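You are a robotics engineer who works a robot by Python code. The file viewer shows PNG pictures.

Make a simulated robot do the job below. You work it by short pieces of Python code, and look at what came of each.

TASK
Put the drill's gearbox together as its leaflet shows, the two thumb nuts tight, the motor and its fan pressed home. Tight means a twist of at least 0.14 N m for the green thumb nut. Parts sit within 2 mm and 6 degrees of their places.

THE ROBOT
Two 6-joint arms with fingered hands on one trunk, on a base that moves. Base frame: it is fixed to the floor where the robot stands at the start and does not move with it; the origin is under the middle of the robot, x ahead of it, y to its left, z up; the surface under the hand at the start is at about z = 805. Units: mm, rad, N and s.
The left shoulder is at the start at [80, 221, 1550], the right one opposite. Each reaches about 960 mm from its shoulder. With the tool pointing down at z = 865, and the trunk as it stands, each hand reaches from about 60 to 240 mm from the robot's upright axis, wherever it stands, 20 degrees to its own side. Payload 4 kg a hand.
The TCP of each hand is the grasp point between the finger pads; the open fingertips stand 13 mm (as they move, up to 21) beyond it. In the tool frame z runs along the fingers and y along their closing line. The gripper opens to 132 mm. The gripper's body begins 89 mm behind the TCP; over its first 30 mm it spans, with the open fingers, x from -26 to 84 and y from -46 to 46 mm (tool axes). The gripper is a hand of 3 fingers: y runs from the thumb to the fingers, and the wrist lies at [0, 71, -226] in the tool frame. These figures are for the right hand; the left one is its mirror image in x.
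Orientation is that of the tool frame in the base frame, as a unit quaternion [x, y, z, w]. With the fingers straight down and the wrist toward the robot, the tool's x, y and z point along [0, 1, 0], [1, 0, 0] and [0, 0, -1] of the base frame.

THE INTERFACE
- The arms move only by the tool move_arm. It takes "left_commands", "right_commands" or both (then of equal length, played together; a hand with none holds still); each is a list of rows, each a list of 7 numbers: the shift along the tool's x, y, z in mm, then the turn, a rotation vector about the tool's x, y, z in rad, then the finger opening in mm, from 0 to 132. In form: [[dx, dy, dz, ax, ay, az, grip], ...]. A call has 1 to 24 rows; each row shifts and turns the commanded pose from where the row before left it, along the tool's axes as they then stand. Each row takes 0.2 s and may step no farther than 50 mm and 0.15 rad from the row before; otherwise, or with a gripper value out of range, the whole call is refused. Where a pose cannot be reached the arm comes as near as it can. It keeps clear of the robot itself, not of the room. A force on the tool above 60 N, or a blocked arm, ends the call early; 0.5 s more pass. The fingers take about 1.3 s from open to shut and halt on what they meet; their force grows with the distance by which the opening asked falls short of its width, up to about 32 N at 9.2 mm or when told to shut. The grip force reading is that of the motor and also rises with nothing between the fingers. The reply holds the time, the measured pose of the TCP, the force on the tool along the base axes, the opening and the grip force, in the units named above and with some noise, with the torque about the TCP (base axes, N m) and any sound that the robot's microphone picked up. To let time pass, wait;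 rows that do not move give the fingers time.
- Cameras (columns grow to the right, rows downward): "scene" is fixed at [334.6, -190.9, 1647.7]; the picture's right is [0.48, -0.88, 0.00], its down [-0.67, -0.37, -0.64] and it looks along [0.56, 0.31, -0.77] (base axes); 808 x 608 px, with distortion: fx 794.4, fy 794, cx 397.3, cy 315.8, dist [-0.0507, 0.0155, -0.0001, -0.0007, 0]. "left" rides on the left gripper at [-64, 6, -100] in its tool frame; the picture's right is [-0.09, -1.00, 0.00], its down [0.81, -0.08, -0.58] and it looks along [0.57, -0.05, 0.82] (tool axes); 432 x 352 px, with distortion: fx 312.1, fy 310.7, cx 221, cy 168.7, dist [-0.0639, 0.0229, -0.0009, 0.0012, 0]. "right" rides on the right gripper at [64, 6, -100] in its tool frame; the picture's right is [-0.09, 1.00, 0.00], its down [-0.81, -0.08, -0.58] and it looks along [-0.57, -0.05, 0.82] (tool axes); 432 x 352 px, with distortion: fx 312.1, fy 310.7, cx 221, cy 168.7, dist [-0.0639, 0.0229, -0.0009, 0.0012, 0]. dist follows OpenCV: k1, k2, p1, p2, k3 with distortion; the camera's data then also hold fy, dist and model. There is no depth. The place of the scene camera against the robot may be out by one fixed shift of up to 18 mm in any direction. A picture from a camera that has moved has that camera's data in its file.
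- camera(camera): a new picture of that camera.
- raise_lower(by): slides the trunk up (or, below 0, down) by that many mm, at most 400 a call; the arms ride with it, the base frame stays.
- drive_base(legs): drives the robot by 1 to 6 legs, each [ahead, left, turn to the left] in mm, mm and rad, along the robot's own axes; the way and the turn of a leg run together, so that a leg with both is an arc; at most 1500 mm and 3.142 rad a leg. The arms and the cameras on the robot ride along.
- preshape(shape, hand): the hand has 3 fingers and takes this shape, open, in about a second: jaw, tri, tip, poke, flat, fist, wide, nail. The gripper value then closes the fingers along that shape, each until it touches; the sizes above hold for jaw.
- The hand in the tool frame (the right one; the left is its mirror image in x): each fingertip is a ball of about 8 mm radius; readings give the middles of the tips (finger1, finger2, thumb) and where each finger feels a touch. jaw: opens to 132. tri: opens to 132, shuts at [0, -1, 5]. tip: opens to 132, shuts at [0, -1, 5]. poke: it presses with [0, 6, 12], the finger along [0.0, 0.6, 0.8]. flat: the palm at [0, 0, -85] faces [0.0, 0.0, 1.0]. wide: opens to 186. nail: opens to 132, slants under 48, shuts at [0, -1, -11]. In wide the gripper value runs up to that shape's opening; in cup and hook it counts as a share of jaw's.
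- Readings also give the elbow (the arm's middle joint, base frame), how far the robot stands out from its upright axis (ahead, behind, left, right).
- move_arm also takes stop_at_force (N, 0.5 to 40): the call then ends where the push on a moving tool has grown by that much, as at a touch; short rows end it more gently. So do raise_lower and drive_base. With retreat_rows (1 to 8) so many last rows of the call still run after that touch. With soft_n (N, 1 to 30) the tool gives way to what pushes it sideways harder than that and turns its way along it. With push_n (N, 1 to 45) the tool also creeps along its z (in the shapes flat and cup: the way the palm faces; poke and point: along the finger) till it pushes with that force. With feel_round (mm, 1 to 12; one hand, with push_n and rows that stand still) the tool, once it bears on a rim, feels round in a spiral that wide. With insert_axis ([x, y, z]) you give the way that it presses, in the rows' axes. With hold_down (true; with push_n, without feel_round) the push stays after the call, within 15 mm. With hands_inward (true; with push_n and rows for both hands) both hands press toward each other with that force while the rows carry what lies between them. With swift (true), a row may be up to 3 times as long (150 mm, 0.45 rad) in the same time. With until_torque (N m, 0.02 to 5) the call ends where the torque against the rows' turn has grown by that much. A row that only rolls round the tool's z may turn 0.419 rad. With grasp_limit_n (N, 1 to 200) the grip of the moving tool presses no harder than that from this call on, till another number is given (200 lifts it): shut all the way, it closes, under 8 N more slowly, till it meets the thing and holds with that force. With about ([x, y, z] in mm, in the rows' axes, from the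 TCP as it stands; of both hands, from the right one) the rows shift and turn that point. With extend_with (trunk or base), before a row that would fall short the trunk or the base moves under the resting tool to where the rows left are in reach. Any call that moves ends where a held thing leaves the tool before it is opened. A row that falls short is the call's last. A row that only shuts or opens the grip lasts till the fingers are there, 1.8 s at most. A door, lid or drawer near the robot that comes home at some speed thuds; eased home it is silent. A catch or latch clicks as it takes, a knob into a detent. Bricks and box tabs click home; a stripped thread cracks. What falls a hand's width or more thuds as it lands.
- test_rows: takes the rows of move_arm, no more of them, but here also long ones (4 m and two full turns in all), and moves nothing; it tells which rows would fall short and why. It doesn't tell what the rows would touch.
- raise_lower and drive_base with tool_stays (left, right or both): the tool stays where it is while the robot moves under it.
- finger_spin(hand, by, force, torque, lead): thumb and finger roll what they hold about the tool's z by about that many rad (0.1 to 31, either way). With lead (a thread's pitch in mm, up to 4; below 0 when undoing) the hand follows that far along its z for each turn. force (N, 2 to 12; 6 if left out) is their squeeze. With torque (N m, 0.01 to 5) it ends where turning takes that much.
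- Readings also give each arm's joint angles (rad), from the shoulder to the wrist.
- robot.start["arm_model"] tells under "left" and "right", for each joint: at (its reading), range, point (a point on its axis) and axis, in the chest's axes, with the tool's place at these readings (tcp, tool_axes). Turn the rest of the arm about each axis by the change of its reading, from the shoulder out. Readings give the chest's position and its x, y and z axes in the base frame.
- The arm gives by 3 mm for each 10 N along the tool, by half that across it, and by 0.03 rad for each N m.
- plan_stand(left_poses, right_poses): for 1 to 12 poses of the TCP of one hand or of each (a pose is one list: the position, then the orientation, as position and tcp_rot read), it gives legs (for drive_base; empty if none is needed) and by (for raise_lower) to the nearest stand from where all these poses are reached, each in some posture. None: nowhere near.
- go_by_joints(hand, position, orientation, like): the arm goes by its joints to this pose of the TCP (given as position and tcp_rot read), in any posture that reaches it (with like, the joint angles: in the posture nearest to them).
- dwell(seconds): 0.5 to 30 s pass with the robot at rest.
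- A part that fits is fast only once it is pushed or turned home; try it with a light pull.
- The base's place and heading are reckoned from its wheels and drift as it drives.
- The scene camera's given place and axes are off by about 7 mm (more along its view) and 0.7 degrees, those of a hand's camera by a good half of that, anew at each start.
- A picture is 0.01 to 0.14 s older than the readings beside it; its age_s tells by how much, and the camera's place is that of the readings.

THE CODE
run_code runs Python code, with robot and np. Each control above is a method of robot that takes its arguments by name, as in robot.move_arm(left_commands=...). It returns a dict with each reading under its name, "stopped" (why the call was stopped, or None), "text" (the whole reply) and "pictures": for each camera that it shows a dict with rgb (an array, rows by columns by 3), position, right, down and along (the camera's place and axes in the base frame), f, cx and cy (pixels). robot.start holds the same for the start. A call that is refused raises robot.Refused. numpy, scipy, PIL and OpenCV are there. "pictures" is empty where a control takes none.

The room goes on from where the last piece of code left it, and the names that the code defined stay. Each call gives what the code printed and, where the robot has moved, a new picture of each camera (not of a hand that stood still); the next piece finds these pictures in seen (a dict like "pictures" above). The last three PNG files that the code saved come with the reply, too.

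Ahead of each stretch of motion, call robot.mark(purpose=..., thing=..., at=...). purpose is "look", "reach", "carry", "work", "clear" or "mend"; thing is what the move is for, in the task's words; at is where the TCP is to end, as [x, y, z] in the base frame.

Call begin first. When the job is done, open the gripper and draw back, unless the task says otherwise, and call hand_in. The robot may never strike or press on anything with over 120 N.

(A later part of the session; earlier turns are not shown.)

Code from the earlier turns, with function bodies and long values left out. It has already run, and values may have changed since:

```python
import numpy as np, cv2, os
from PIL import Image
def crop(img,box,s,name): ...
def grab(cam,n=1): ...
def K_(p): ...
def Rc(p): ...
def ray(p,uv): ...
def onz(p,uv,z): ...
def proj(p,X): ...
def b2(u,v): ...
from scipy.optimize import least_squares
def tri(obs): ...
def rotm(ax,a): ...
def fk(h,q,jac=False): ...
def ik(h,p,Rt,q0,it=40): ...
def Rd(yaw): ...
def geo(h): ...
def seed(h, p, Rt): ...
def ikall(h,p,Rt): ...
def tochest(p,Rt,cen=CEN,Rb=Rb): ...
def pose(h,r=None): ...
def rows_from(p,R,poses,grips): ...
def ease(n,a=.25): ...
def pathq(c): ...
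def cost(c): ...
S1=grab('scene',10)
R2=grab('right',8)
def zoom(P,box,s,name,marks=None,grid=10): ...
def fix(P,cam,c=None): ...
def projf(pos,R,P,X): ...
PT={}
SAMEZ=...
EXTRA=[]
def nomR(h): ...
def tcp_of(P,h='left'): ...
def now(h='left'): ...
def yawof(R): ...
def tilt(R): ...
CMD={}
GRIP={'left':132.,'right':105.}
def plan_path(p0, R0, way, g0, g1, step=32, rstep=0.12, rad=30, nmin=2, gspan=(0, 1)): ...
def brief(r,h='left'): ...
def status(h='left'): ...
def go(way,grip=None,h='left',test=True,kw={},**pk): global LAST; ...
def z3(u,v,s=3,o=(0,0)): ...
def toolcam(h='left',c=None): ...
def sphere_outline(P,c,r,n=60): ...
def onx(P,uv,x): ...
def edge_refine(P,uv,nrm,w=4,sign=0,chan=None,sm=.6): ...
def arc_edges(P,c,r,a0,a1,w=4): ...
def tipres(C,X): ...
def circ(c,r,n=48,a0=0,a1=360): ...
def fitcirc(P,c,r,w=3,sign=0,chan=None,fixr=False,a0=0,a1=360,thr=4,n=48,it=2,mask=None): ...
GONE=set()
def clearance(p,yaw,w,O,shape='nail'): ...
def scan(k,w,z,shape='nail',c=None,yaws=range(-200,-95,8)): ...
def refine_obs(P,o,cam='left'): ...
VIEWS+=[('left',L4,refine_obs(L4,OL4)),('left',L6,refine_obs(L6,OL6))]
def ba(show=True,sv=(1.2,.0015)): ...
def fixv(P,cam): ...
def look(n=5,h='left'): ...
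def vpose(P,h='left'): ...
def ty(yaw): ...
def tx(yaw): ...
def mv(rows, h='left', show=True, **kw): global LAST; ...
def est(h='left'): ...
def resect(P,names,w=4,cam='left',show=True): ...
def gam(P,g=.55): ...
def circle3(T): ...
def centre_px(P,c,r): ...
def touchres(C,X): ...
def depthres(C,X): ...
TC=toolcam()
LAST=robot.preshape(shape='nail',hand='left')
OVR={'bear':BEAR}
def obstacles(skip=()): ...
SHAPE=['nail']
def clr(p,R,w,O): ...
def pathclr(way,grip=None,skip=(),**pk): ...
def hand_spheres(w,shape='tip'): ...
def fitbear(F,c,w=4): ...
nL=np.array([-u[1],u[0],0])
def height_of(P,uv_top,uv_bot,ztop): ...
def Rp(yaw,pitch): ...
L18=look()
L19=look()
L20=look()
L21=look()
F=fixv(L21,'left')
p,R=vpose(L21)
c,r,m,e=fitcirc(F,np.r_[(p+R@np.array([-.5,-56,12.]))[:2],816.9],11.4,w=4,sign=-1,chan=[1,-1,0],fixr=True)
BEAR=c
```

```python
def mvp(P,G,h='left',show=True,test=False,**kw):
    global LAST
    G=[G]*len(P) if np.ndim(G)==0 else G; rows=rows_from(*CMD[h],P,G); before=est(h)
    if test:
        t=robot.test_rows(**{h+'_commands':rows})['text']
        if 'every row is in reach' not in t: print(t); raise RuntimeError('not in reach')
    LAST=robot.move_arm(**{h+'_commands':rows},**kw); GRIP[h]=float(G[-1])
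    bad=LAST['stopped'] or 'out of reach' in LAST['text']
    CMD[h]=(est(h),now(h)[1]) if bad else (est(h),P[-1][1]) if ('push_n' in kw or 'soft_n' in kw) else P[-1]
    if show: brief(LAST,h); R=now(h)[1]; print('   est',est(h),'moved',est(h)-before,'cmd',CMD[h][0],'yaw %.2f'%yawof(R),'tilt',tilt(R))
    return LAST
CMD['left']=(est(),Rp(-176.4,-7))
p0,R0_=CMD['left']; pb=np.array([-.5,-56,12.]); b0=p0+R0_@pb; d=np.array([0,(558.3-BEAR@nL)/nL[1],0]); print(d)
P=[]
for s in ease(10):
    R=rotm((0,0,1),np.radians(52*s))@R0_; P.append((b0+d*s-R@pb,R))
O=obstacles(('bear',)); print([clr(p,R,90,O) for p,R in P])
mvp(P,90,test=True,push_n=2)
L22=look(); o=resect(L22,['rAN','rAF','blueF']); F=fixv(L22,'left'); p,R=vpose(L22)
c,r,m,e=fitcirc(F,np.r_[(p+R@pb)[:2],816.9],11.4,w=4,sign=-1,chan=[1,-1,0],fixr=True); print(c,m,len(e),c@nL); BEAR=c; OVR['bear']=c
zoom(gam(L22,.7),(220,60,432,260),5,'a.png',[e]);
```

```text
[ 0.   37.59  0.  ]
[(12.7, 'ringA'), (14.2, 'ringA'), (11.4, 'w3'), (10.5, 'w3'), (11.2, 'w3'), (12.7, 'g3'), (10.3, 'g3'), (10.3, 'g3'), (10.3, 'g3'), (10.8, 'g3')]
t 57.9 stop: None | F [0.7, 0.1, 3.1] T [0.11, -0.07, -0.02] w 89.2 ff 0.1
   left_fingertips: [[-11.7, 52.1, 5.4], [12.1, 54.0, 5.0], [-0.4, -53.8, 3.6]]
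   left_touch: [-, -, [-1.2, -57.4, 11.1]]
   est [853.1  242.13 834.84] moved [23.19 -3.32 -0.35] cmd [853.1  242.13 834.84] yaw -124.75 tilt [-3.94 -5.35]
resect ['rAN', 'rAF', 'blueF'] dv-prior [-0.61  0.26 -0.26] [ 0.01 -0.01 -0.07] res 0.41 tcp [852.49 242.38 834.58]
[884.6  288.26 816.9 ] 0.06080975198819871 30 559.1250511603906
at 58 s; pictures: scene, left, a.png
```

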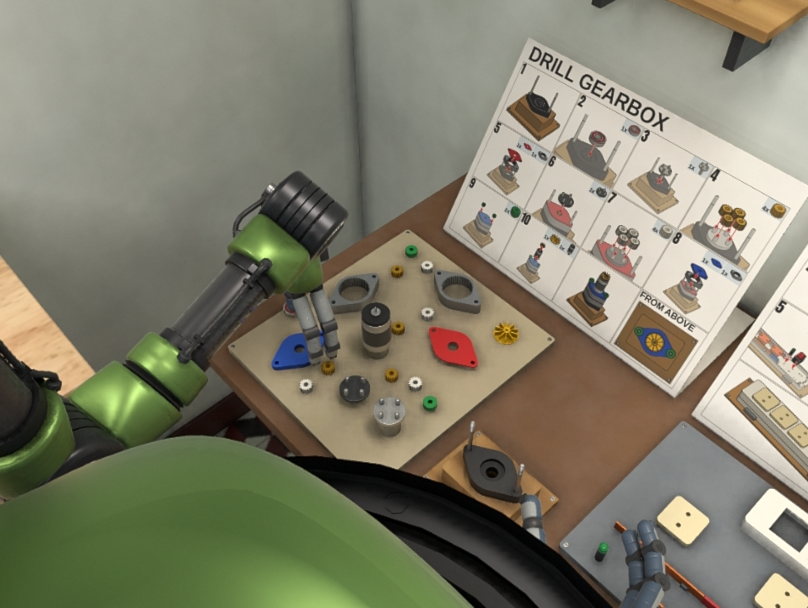

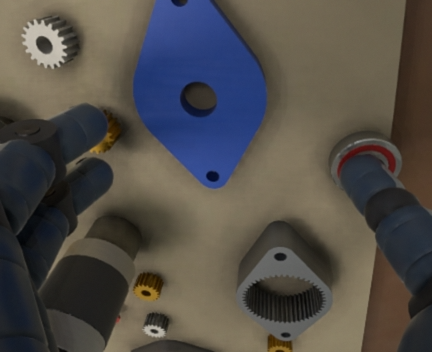

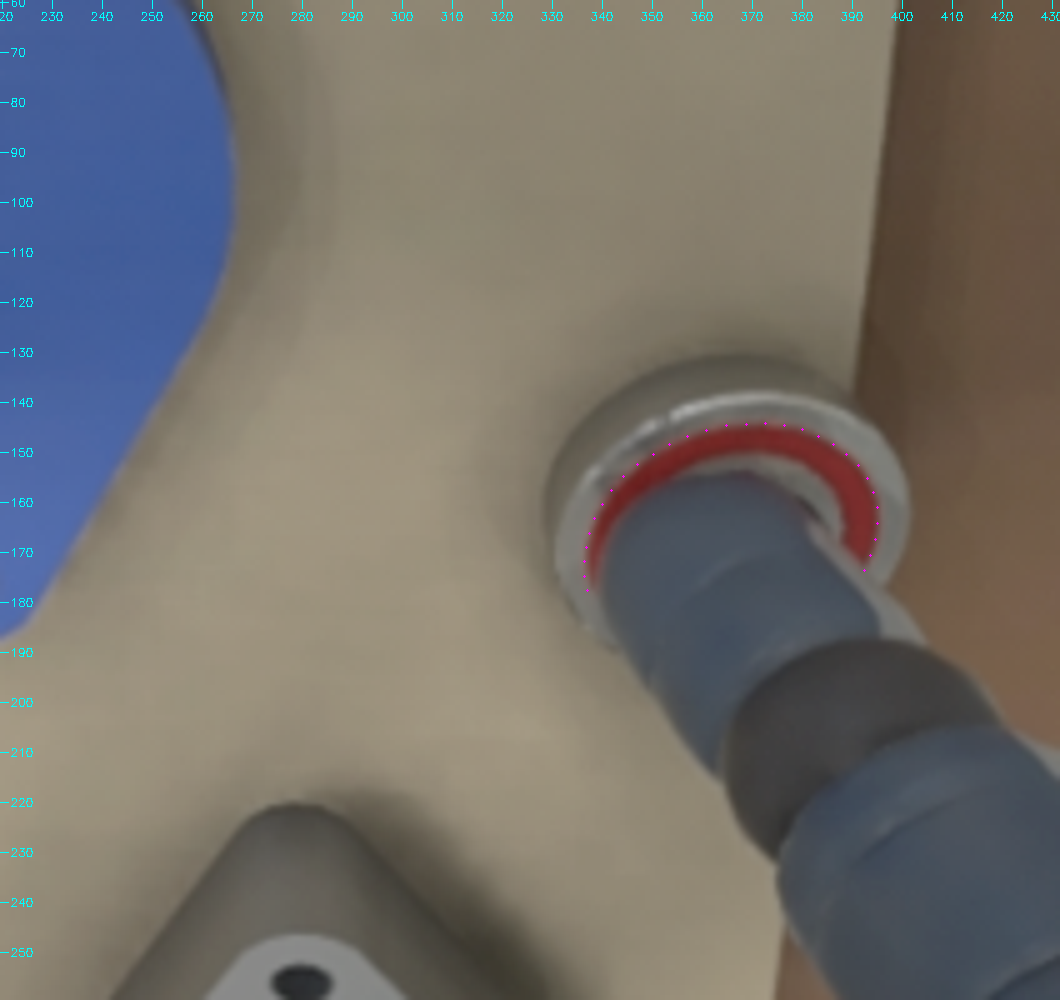

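```python
robot.mark(purpose='reach',thing='bearing',at=[885,289,806])
R1_=Rp(-120,-7); pg=np.array([0,1.3,-9.]); pT=BEAR+[0,0,30]-R1_@pg; p0,R0_=CMD['left']; print(pT)
way=[(p0+[0,0,26],R0_),(np.r_[pT[:2],860],R1_)]
go(way,grip=31,step=13,rad=10,gspan=(.42,.6))
SHAPE[0]='nail'
mv([((0,0,-6),31),((0,0,-12),31),((0,0,-10),31),((0,0,-4),31)])
L23=look(); o=resect(L23,['rAN','rAF','blueF']); F=fixv(L23,'left'); p,R=vpose(L23)
c,info,e=fitbear(F,BEAR); print(c,info,R.T@(c-p),c@nL); BEAR=c
zoom(gam(L23,.7),(60,60,400,300),4,'a.png',[e],grid=20);
```

```text
[884.7  288.43 837.81]
t 60.0 stop: None | F [0.0, -0.3, 0.2] T [-0.02, 0.0, 0.02] w 28.9 ff 0.0
   left_fingertips: [[-11.4, 22.4, -11.1], [11.9, 20.6, -11.2], [0.8, -22.0, -13.5]]
tcp [883.46 289.23 858.83] yaw -120.49 tilt [-3.78 -5.9 ] | cmd [884.7  288.43 860.  ] -120.00
t 61.3 stop: None | F [-0.2, -0.9, 0.2] T [-0.01, 0.0, 0.0] w 31.2 ff 0.0
   left_fingertips: [[-13.2, 24.1, -10.9], [11.3, 23.1, -10.3], [-0.6, -24.2, -11.9]]
   est [883.72 289.08 827.22] moved [ -0.11   0.21 -31.24] cmd [884.7  288.43 828.  ] yaw -120.49
Traceback (most recent call last):
  File "code27", line 8, in resect
    c,r,m,e=fitcirc(F,PT[k],RADS[k],w=w if it==0 else 2,fixr=(it==0));
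            ~~~~~~~^^^^^^^^^^^^^^^^^^^^^^^^^^^^^^^^^^^^^^^^^^^^^^^^^^
  File "code18", line 22, in fitcirc
    e=e[ok]; X=onz(P,e,c[2])
               ~~~^^^^^^^^^^
  File "code2", line 19, in onz
    d=ray(p,uv); o=np.array(p['position']); t=(z-o[2])/d[:,2]
  File "code2", line 15, in ray
    x=cv2.undistortPoints(np.array(uv,float).reshape(-1,1,2),K_(p),np.array(p['dist'],float)).reshape(-1,2)
      ~~~~~~~~~~~~~~~~~~~^^^^^^^^^^^^^^^^^^^^^^^^^^^^^^^^^^^^^^^^^^^^^^^^^^^^^^^^^^^^^^^^^^^^
cv2.error: OpenCV(4.12.0) /io/opencv/modules/calib3d/src/undistort.dispatch.cpp:347: error: (-215:Assertion failed) CV_IS_MAT(_src) && CV_IS_MAT(_dst) && (_src->rows == 1 || _src->cols == 1) && (_dst->rows == 1 || _dst->cols == 1) && _src->cols + _src->rows - 1 == _dst->rows + _dst->cols - 1 && (CV_MAT_TYPE(_src->type) == CV_32FC2 || CV_MAT_TYPE(_src->type) == CV_64FC2) && (CV_MAT_TYPE(_dst->type) == CV_32FC2 || CV_MAT_TYPE(_dst->type) == CV_64FC2) in function 'cvUndistortPointsInternal'
at 61 s; pictures: scene, left
```

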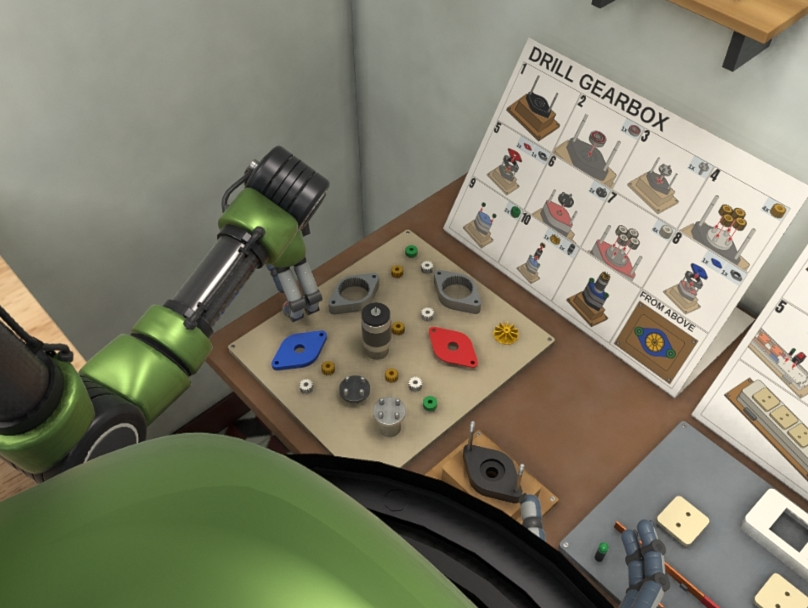

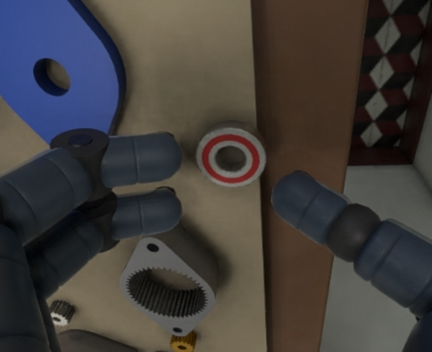

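```python
_fitcirc=fitcirc
def fitcirc(P,c,r,**k):
    try: return _fitcirc(P,c,r,**k)
    except Exception: return np.array(c,float),r,9.,np.zeros((0,2))
o=resect(L23,['rAN','rAF']); F=fixv(L23,'left'); p,R=vpose(L23)
c,info,e=fitbear(F,BEAR); print(c,info,R.T@(c-p),c@nL); BEAR=c
d=(c-R@np.array([0,1.6,-9.]))-p; print('to go',d)
mv([((d[0]*.6,d[1]*.6,-5),31),((d[0]*.4,d[1]*.4,-7),31),((0,0,-4),31),((0,0,d[2]+16+1.5),31)],show=False)
mv([((0,0,-.5),31),((0,0,0),31),((0,0,0),31),((0,0,0),31),((0,0,0),31)],push_n=3)
L24=look(); F=fixv(L24,'left'); p,R=vpose(L24); c,info,e=fitbear(F,BEAR); print(c,info,R.T@(c-p),[p+R@t for t in L24['tips']])
zoom(gam(L24,.7),(120,120,330,260),6,'a.png',[e],grid=20);
```

```text
resect ['rAN', 'rAF'] dv-prior [ 0.28 -0.26 -0.51] [ 0.    0.01 -0.01] res 0.11 tcp [884.   288.82 826.72]
[884.61 288.8  816.9 ] (np.float64(8.74), np.float64(11.4), 0.03, 0.04) [ 0.59 -1.46  9.71] 559.6433771156002
to go [  0.83   0.46 -18.94]
t 63.8 stop: None | F [1.0, -0.5, 1.5] T [-0.07, 0.03, 0.02] w 31.1 ff 0.0
   left_mean force: [0.04, -0.22, -0.06]
   left_fingertips: [[-13.2, 24.1, -10.9], [11.3, 23.1, -10.3], [-0.6, -24.2, -11.9]]
   left_touch: [[-10.3, 18.8, -3.1], [12.9, 17.7, -3.2], -]
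   est [885.46 287.86 804.7 ] moved [ 0.18 -1.   -5.14] cmd [885.46 287.86 804.7 ] yaw -120.56
[884.95 288.13 816.9 ] (np.float64(8.78), np.float64(11.45), 0.03, 0.03) [ -0.65   1.48 -12.11] [array([862.65, 275.06, 818.47]), array([884.21, 263.38, 817.61]), array([897.95, 310.04, 813.64])]
at 64 s; pictures: scene, left, a.png
```

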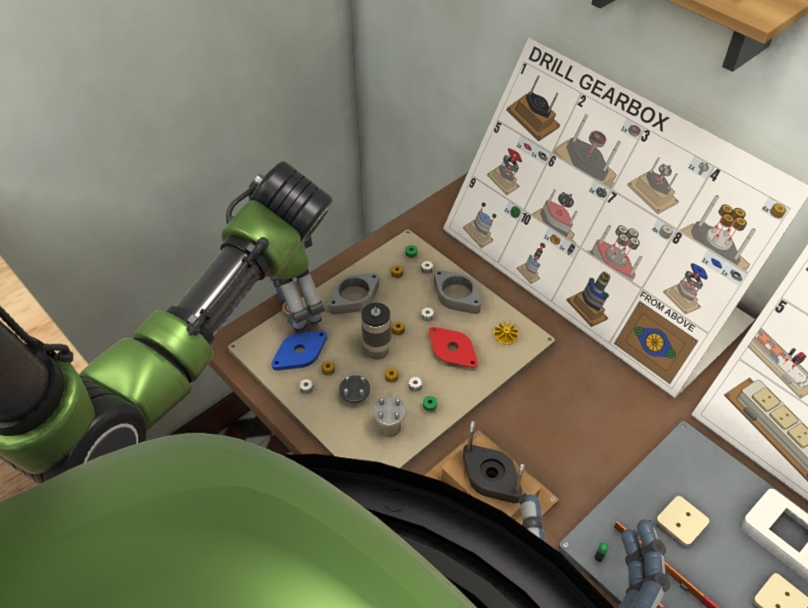

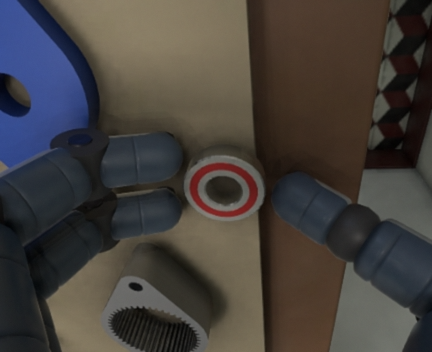

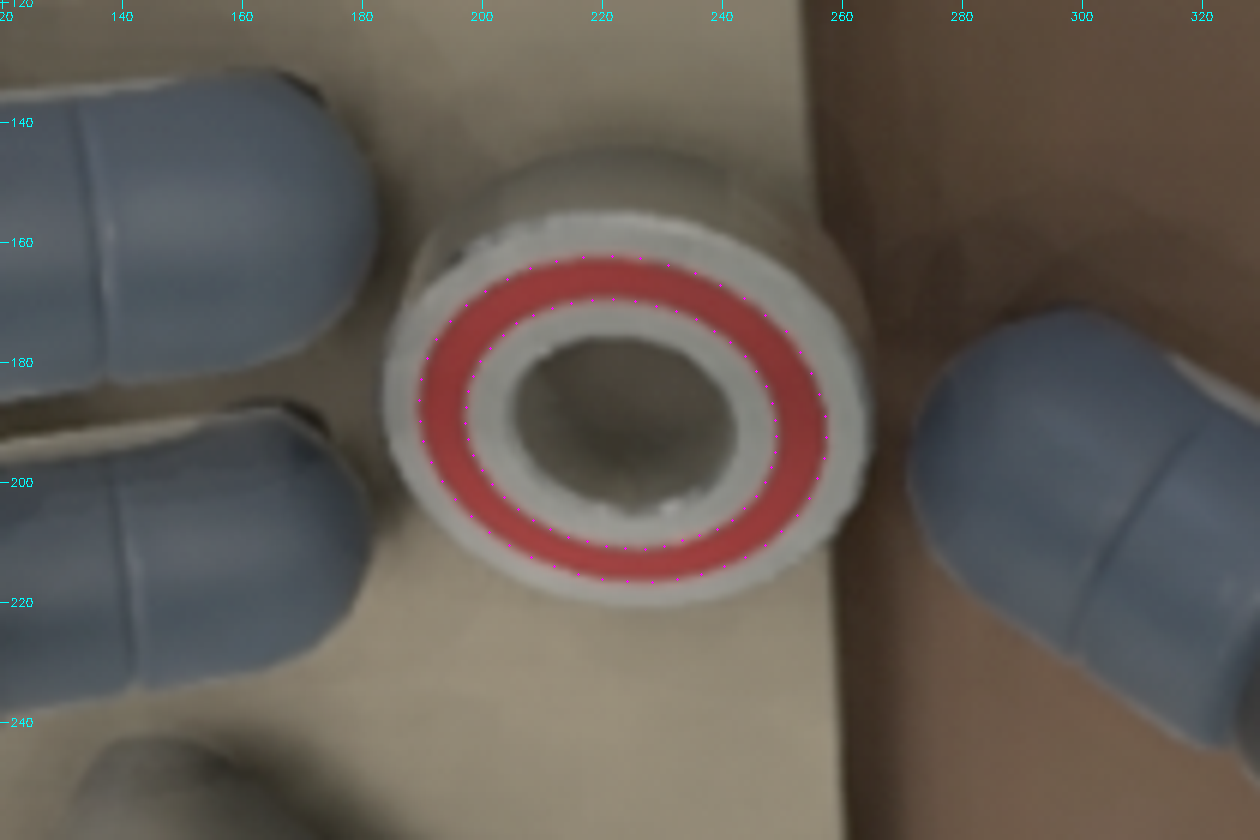

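```python
mv([((0,0,0),0),((0,0,0),0),((0,0,0),0)],push_n=3,grasp_limit_n=6)
L25=look(); F=fixv(L25,'left'); p,R=vpose(L25); c,info,e=fitbear(F,BEAR); print(c,info,R.T@(c-p))
robot.mark(purpose='carry',thing='bearing',at=[765,-61.6,850])
mv([((0,0,4),0),((0,0,8),0),((0,0,8),0)])
L26=look()
Image.fromarray(np.hstack([zoom(gam(L25,.7),(150,120,310,260),5,None),zoom(gam(L26,.7),(150,120,310,260),5,None)])).save('a.png')
```

```text
t 65.2 stop: None | F [1.1, -0.1, 2.3] T [-0.01, 0.01, 0.02] w 22.1 ff 6.0
   left_mean force: [0.36, -0.85, 2.44]
   left_fingertips: [[-12.3, 17.9, -11.4], [11.4, 17.8, -12.2], [0.2, -18.7, -13.4]]
   left_touch: [[-8.5, 12.8, -9.6], [10.4, 13.1, -8.7], [-1.0, -12.8, -11.6]]
   est [884.87 287.84 804.07] moved [-0.59 -0.02 -0.63] cmd [884.87 287.84 804.07] yaw -120.03
[884.57 287.55 816.9 ] (np.float64(8.77), np.float64(11.45), 0.05, 0.06) [ -0.17   1.93 -12.69]
t 66.6 stop: None | F [0.4, 0.1, -0.1] T [-0.01, 0.01, 0.03] w 21.6 ff 5.8
   left_fingertips: [[-12.3, 17.9, -11.4], [11.4, 18.1, -11.5], [0.2, -18.7, -13.4]]
   left_touch: [[-8.0, 13.7, -11.0], [8.3, 13.4, -11.3], [-0.7, -12.5, -12.4]]
   est [884.46 288.74 823.64] moved [-0.41  0.9  19.57] cmd [884.87 287.84 824.07] yaw -119.99
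at 67 s; pictures: scene, left, a.png
```

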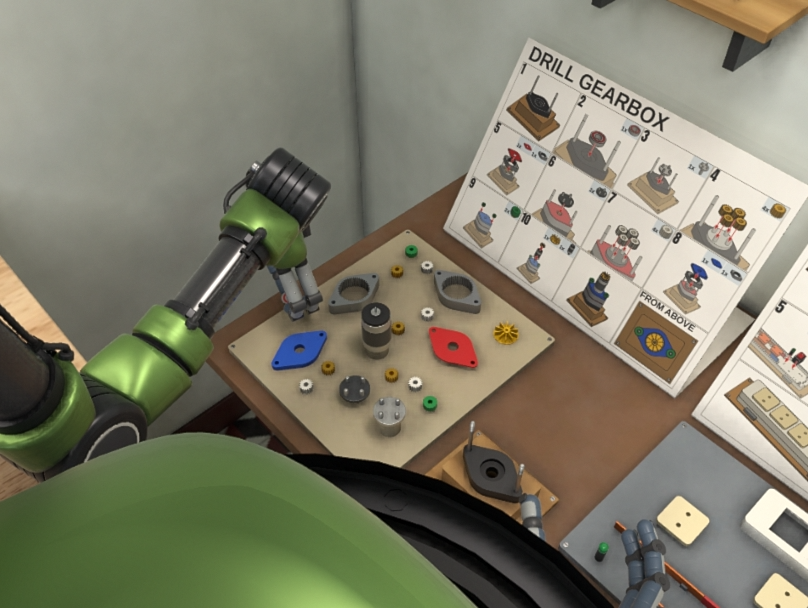

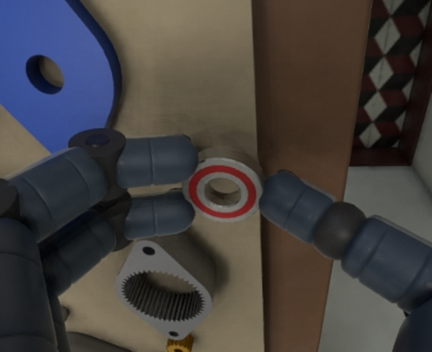

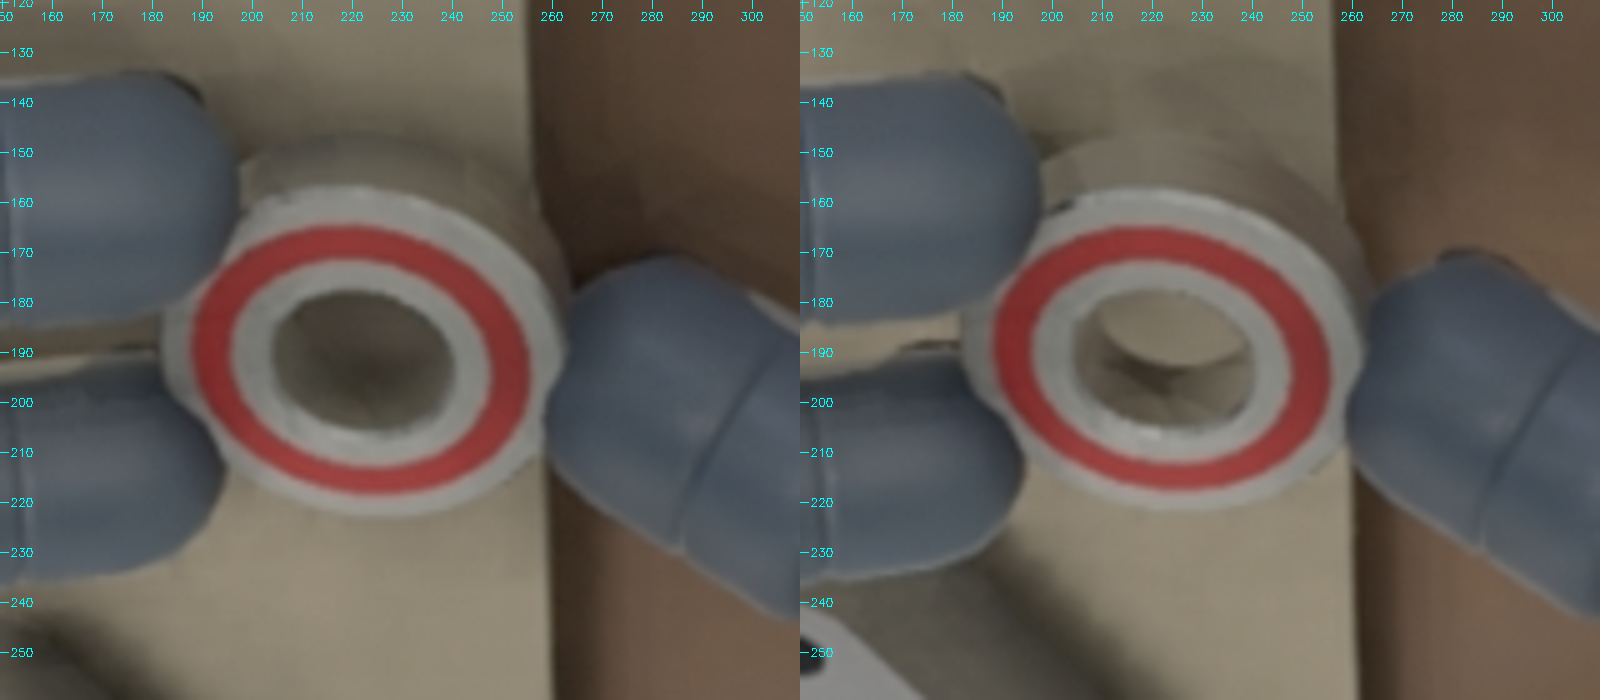

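```python
def fitring3d(P,c,n,specs,it=3,w=3,fixz=None):
    # concentric circles in one plane, free centre and normal; specs: (radius,sign,chan)
    c=np.array(c,float); n=np.array(n,float)
    def pts(c,n,r,t):
        a=np.cross(n,[0,1,0.]); a/=np.linalg.norm(a); b=np.cross(n,a); return c+r*(np.outer(np.cos(t),a)+np.outer(np.sin(t),b))
    t=np.linspace(0,2*np.pi,48,endpoint=False)
    for k in range(it):
        E=[]
        for r,sg,ch in specs:
            uv=proj(P,pts(c,n,r,t)); tg=proj(P,pts(c,n,r,t+.01))-uv; nr=np.c_[tg[:,1],-tg[:,0]]; nr/=np.linalg.norm(nr,axis=1)[:,None]; nr*=np.sign(((uv-proj(P,c))*nr).sum(1))[:,None]
            e,s=edge_refine(P,uv,nr,w if k==0 else 2,sg,ch); E.append((r,e[s>4]))
        def f(x):
            nn=np.r_[x[3:5],1.]; nn/=np.linalg.norm(nn); out=[]
            for r,e in E:
                d=ray(P,e); X=P['position']+d*(((x[:3]-P['position'])@nn)/(d@nn))[:,None]; out.append(np.linalg.norm(X-x[:3],axis=1)-r)
            if fixz is not None: out.append([(x[2]-fixz)*3])
            return np.concatenate(out)
        s=least_squares(f,np.r_[c,n[:2]/n[2]],loss='cauchy',f_scale=.1); c=s.x[:3]; n=np.r_[s.x[3:5],1.]; n/=np.linalg.norm(n)
    return c,n,float(np.median(np.abs(s.fun))),np.vstack([e for r,e in E])
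BSPEC=[(8.76,1,[1,-1,0]),(11.41,-1,[1,-1,0])]
def intool(P): return dict(TC,rgb=P['rgb'])
for P_ in (L25,L26):
    c,n,m,e=fitring3d(intool(P_),(-.2,1.9,-12.7),(0,-.12,1),BSPEC); print(c,np.degrees(n[:2]),m)
GONE.add('bear')
R1_=Rp(-182,-7)
way=[((883,284,900),Rp(-124,-7)),((815,150,940),Rp(-160,-7)),((766,-58,935),R1_),((765,-61,922),R1_)]
P,gs=plan_path(*CMD['left'],way,22,22,step=34,rad=45); O=obstacles(); print([clr(p,R,g,O) for (p,R),g in zip(P,gs)])
GRIP['left']=0
go(way,grip=0,step=34,rad=45)
L27=look(); R27=grab('right',6); F=fixv(L27,'left')
c,n,m,e=fitring3d(intool(L27),c,n,BSPEC); print(c,np.degrees(n[:2]),m)
zoom(gam(L27,.6),(60,0,400,260),4,'a.png',[proj(F,PT[k]) for k in PT],grid=20);
```

```text
[ -0.33   1.96 -12.88] [ 0.32 -7.87] 0.006193825247625462
[ -0.22   1.9  -12.58] [-1.23 -7.97] 0.03515726797186325
[(28.2, 'ringA'), (39.4, 'ringA'), (58.5, 'ringA'), (68.5, 'motor'), (61.0, 'motor'), (52.9, 'motor'), (55.1, 'motor'), (52.4, 'motor'), (57.0, 'motor'), (68.0, 'motor'), (86.1, 'motor'), (60.0, 'stud'), (40.4, 'stud'), (33.7, 'stud'), (32.1, 'stud'), (35.7, 'stud'), (27.4, 'stud')]
t 70.5 stop: None | F [0.1, -0.8, 0.2] T [0.0, 0.01, 0.0] w 21.8 ff 6.2
   left_fingertips: [[-12.3, 17.9, -11.4], [12.0, 18.4, -12.2], [0.2, -18.7, -13.4]]
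   left_touch: [[-7.9, 13.1, -11.6], [8.0, 12.0, -12.3], [-1.7, -12.3, -11.9]]
tcp [763.8  -60.3  920.26] yaw -182.09 tilt [-6.97  0.67] | cmd [765. -61. 922.] -182.00
[ -0.28   1.57 -12.72] [ 1.77 -6.38] 0.034535884405180184
at 71 s; pictures: scene, left, a.png
```

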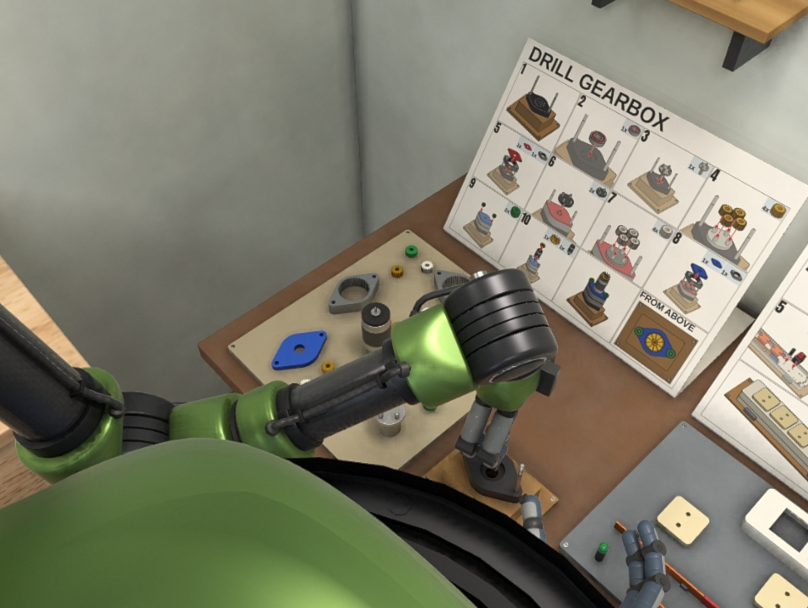

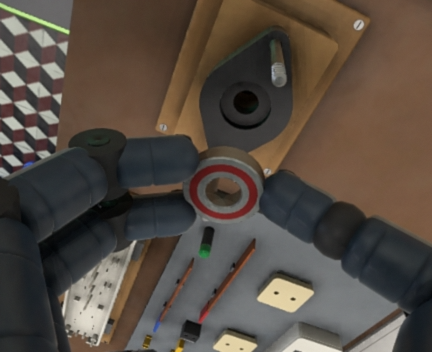

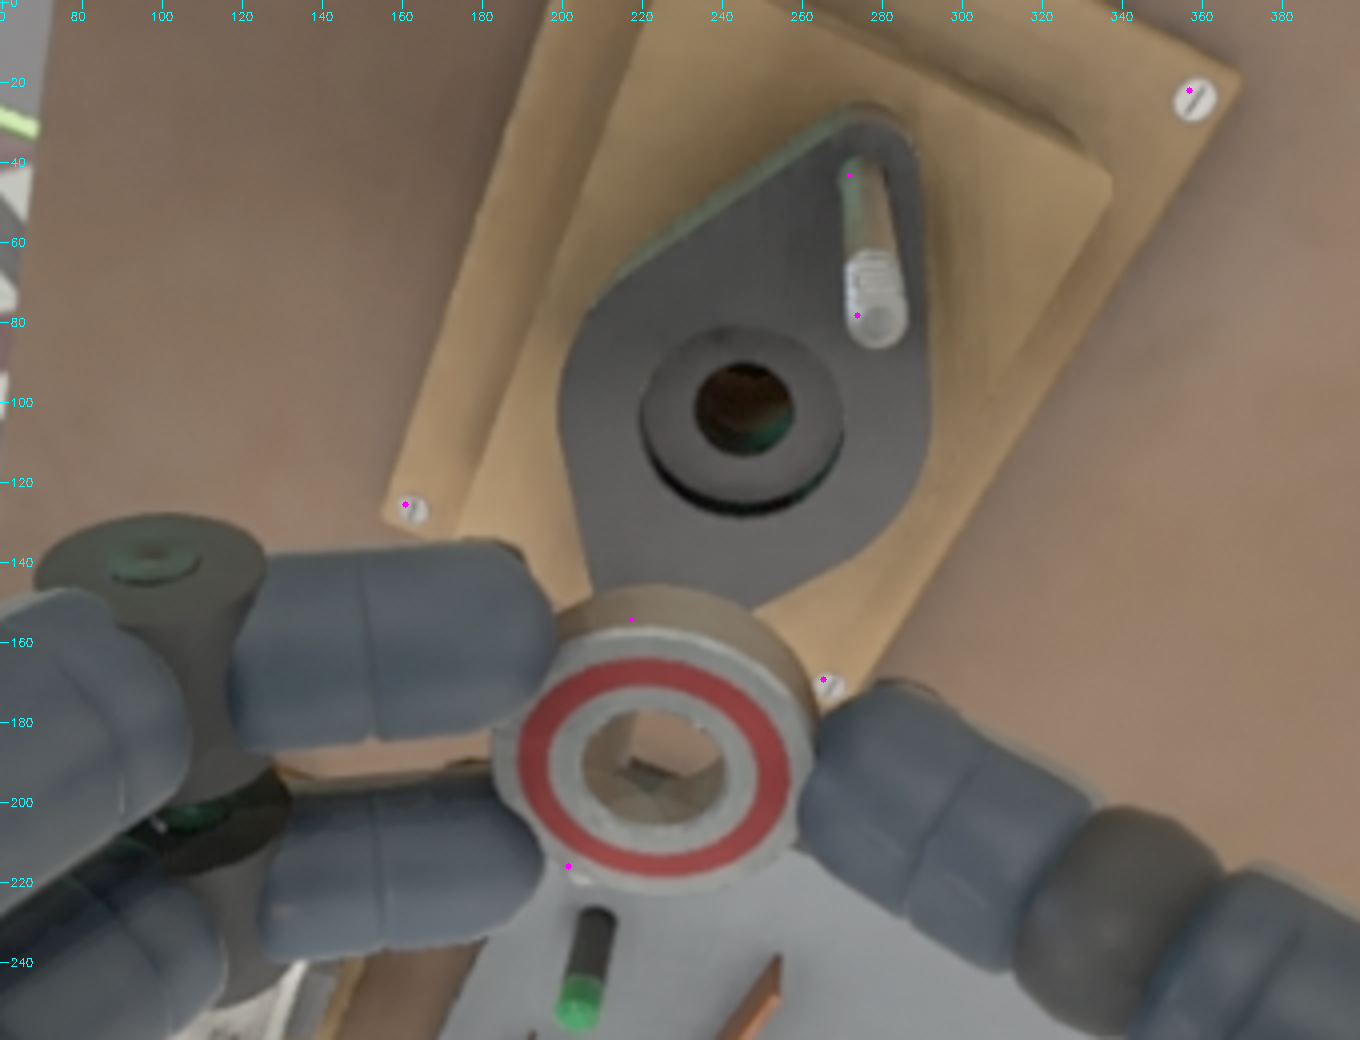

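```python
F=fixv(L27,'left'); G=gam(F,.6)
c,r,m,e=fitcirc(G,onz(F,(245,104.7),851),14.2,w=2,thr=1.5,a0=-200,a1=20); print('rim far half',c,r,m,len(e))
c2,r2,m2,e2=fitcirc(G,onz(F,(245,104.7),851),14.2,w=1.5,thr=1.5); print('rim',c2,r2,m2,len(e2))
c3,r3,m3,e3=fitcirc(G,onz(F,(245.5,101.7),844),7.3,w=2.5,sign=1); print('hole',c3,r3,m3)
RF=fixv(R2,'right'); RF['rgb']=R27['rgb']; GR=gam(RF,.5)
a=zoom(G,(195,60,300,150),7,None,[e2,e3]); b=zoom(GR,(150,140,270,245),6,None,[proj(RF,circ((765,-61.6,851),14.2))])
Image.fromarray(np.hstack([a,b])).save('a.png')
zoom(gam(R27,.7),(60,20,290,250),5,'b.png');
```

```text
rim far half [766.68 -61.82 851.  ] 14.356428678645326 0.04574795873986748 48
rim [766.66 -61.98 851.  ] 14.233334162462759 0.0635798760912003 48
hole [766.71 -62.6  844.  ] 7.098737682804527 0.033418178389517106
at 71 s; pictures: a.png, b.png
```

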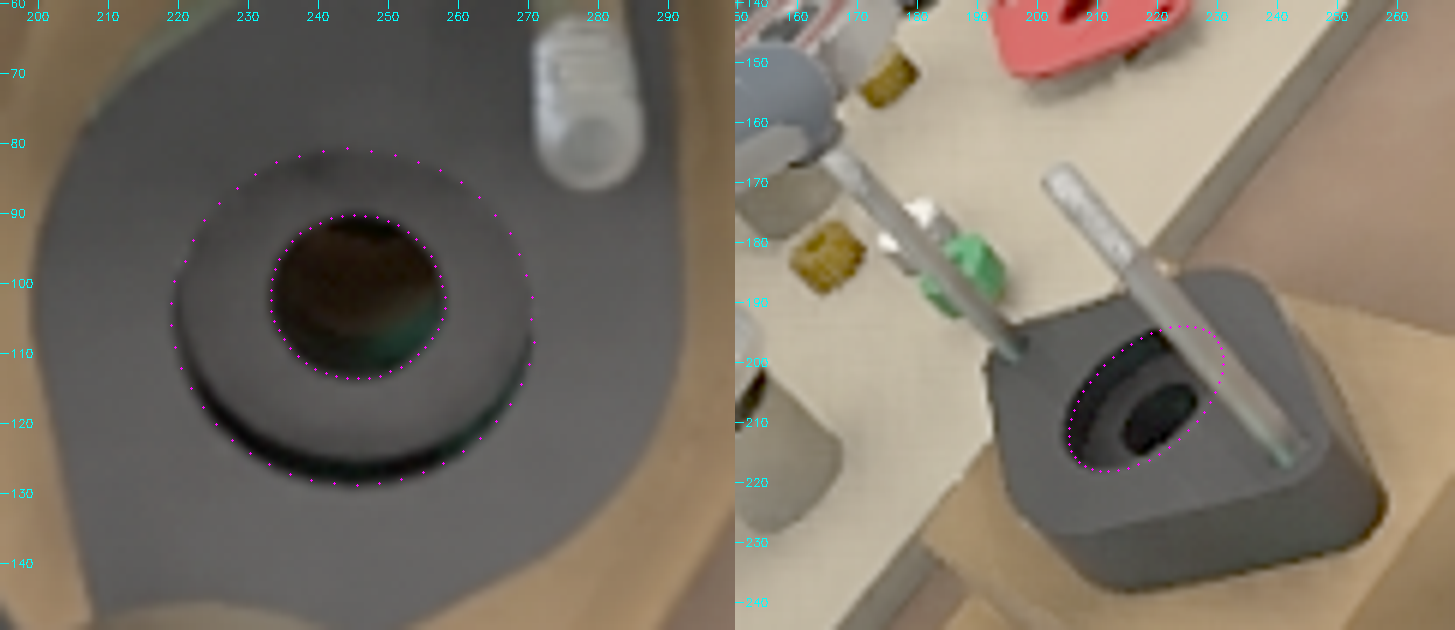

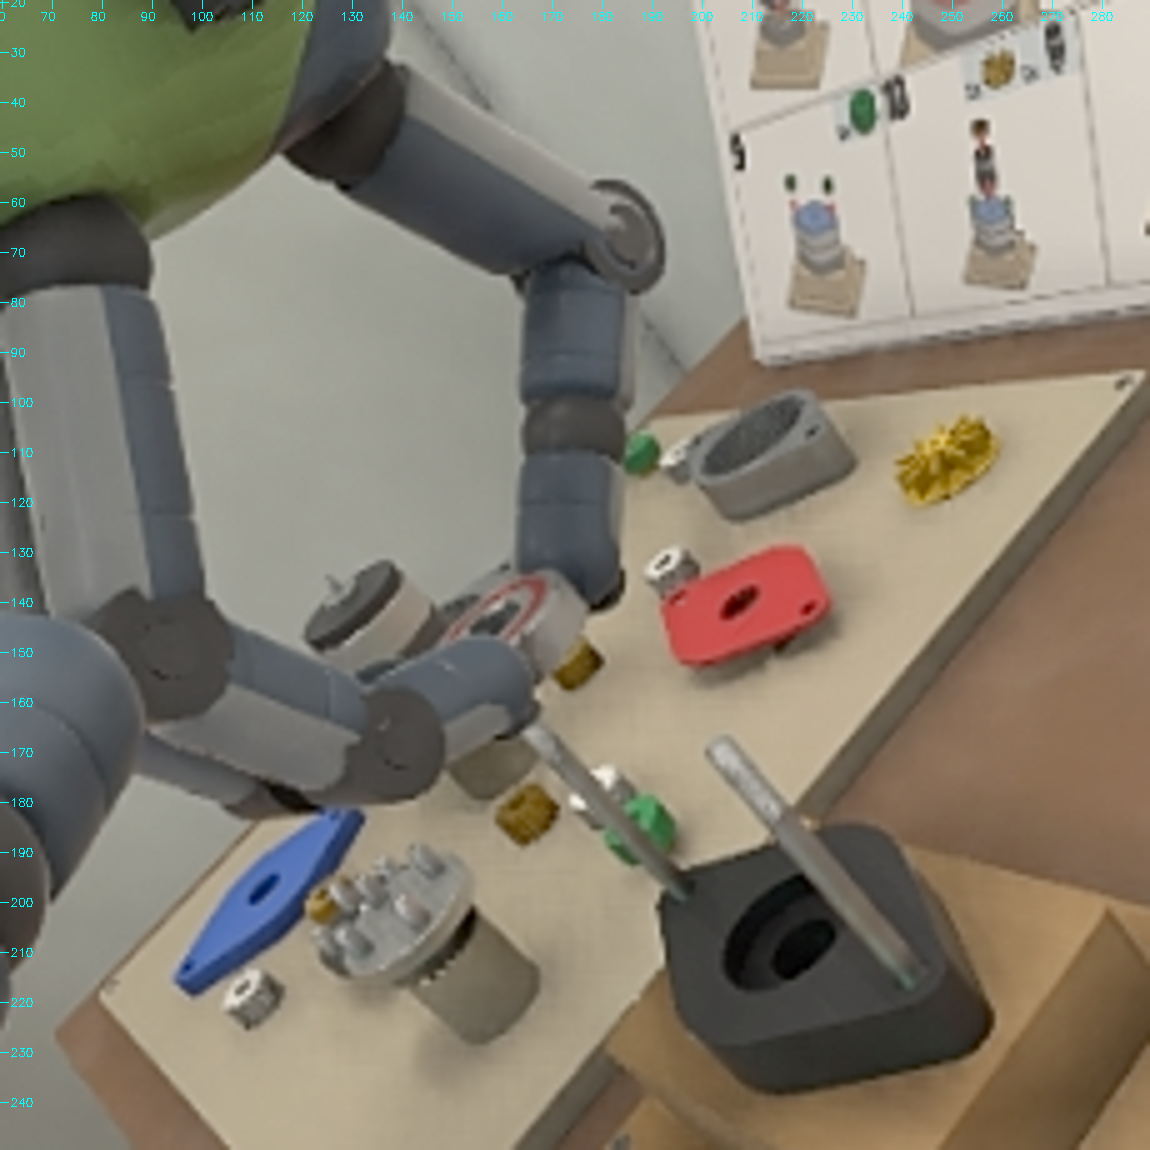

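```python
cR,rR,mR,eR=fitcirc(GR,onz(GR,(217.5,206.3),851),14.25,w=2,thr=2,fixr=True,a0=20,a1=230); print(cR,mR,len(eR),proj(GR,cR))
SF=fixv(S1,'scene'); cS,rS,mS,eS=fitcirc(gam(SF,.6),onz(SF,b2(954,890),851),14.25,w=1.5,thr=2,fixr=True); print(cS,mS,len(eS))
VIEWS[2][2]['pock']=tuple(proj(GR,cR)); VIEWS[0][2]['pock']=tuple(proj(SF,cS))
for k in ('sRb','sLb','blueF'): VIEWS[2][2].pop(k,None)
VIEWS.append(('left',L27,dict(b2=(358.2,24.3),b4=(162.4,126.8),b3=(266.6,171.3),sLt=(278.7,80.3),pock=tuple(proj(F,c2)))))
PT['pock']=np.array([765.5,-61.8,851]); SAMEZ[-1]=['sLb','sRb','pock']
EXTRA.append(lambda C,X:((X('sLt')+X('sRt'))[:2]/2-X('pock')[:2])/.1)
EXTRA.append(lambda C,X:((X('b1')+X('b2')+X('b3')+X('b4'))[:2]/4-X('pock')[:2])/.2)
o=resect(L18,['w3','g3','g4','w4','blueF','redL','nutB']); VIEWS.append(('left',L18,o))
ba(); TC=toolcam(); ZM=float(PT['matB'][2])
for k in ('pock','sLt','sRt','b1','matB'): print(k,PT[k])
print(np.linalg.norm(PT['sLt']-PT['sRt']))
cB,nB,m,e=fitring3d(intool(L27),(-.2,1.6,-12.7),(0,-.12,1),BSPEC); print(cB,np.degrees(nB[:2]))
```

```text
[765.58 -60.1  851.  ] 0.09307185825928155 48 [216.88 205.24]
[764.94 -61.62 851.  ] 0.08421956017001353 48
resect ['w3', 'g3', 'g4', 'w4', 'blueF', 'redL', 'nutB'] dv-prior [0.14 0.63 0.67] [ 0.04  0.02 -0.  ] res 0.39 tcp [833.8  192.44 851.36]
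scene [-5.89  2.94  5.62] [ 0.33 -0.29  0.31] sd [2.72 2.36 3.26] [0.14 0.16 0.16]
left [-2.18 -5.74  3.79] [ 0.23  0.14 -0.35] sd [0.35 0.32 0.42] [0.08 0.12 0.13]
right [ 1.82  0.69 -0.33] [ 0.1  -0.33  0.17] sd [1.6  1.45 1.66] [0.13 0.14 0.13]
scene 36 rms 0.26 dv [-0.01  0.02 -0.02] [ 0. -0. -0.] rd  cmd  []
left 25 rms 0.19 dv [ 1.03  0.58 -0.31] [0.02 0.   0.08] rd [ 2.2   0.48 -0.49] cmd [0. 0. 0.] []
right 19 rms 0.31 dv [-0.01 -0.33 -0.28] [ 0.03 -0.    0.01] rd  cmd  []
left 16 rms 0.14 dv [0.92 0.06 0.84] [ 0.01 -0.05  0.01] rd  cmd [-0.7   0.55  1.45] []
left 8 rms 0.14 dv [ 0.38  0.91 -0.14] [ 0.01 -0.01 -0.01] rd [ 0.61  2.19 -1.34] cmd [0.91 0.99 0.36] []
left 10 rms 0.14 dv [-0.09 -0.17 -0.01] [-0.02 -0.01 -0.05] rd [ 0.31 -1.02  0.73] cmd [-1.69 -0.62  1.53] []
left 6 rms 0.09 dv [-0.94 -0.14 -1.08] [-0.    0.04 -0.  ] rd [-1.22 -0.63 -1.59] cmd [-1.22 -0.22  0.81] []
left 6 rms 0.11 dv [-0.26 -0.86 -0.12] [-0.04  0.01  0.02] rd [ 0.79 -1.36 -0.14] cmd [ 0.4  -0.68 -0.07] []
left 4 rms 0.08 dv [-0.65 -1.12  0.81] [-0.02 -0.01  0.01] rd [ 0.05 -0.86  1.74] cmd [ 0.02 -0.43  0.87] []
left 7 rms 0.07 dv [-0.22 -0.39 -0.68] [ 0.05  0.02 -0.04] rd [ 0.54 -0.2  -1.12] cmd [-0.46  0.2  -0.42] []
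left 5 rms 0.21 dv [-0.6   0.46 -0.01] [ 0.02 -0.02  0.02] rd [ 0.4   0.2  -0.46] cmd [ 1.2  -0.7   1.74] []
left 7 rms 0.05 dv [0.5  0.97 1.06] [0. 0. 0.] rd [0.88 1.38 1.01] cmd [-0.49  1.29  0.24] []
pock [765.85 -61.73 850.97]
sLt [777.46 -27.8  907.04]
sRt [754.34 -95.82 907.04]
b1 [743.34   8.53 807.42]
matB [1093.64  222.39  809.32]
71.83765235716292
[ -0.32   1.6  -12.75] [ 1.69 -6.4 ]
at 71 s; pictures: none, as the robot has not moved
```

```python
POCK=PT['pock'].copy(); BB=cB+7.3*nB
p,R=vpose(L27); off=CMD['left'][0]-p; print(off,tilt(R))
R1_=Rp(-182,-.5); pT=POCK+[0,0,21]-R1_@BB+off
go([(pT+[0,0,25],Rp(-182,-2)),(pT,R1_)],grip=0,step=16)
L28=look(); R28=grab('right',6); F=fixv(L28,'left'); G=gam(F,.6); p,R=vpose(L28)
cB,nB,m,e=fitring3d(intool(L28),cB,nB,BSPEC); print(cB,np.degrees(nB[:2])); BB=cB+7.3*nB
zoom(G,(120,0,400,240),5,'a.png',[proj(F,circ(POCK,14.25)),proj(F,PT['sLt']),proj(F,PT['sLb'])],grid=20);
```

```text
[ 1.8  -1.16  1.75] [-6.95  0.69]
t 72.1 stop: None | F [-0.4, 0.0, -0.4] T [0.01, 0.02, 0.0] w 21.8 ff 6.1
   left_fingertips: [[-12.3, 17.9, -11.4], [12.0, 18.4, -12.2], [0.2, -18.7, -13.4]]
   left_touch: [[-7.8, 12.6, -11.8], [8.2, 12.1, -12.1], [-1.0, -12.3, -11.8]]
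tcp [767.44 -63.53 865.79] yaw -182.11 tilt [-0.57  0.25] | cmd [768.39 -63.02 868.21] -182.00
[ -0.34   1.59 -12.76] [ 1.83 -6.34]
at 72 s; pictures: scene, left, a.png
```

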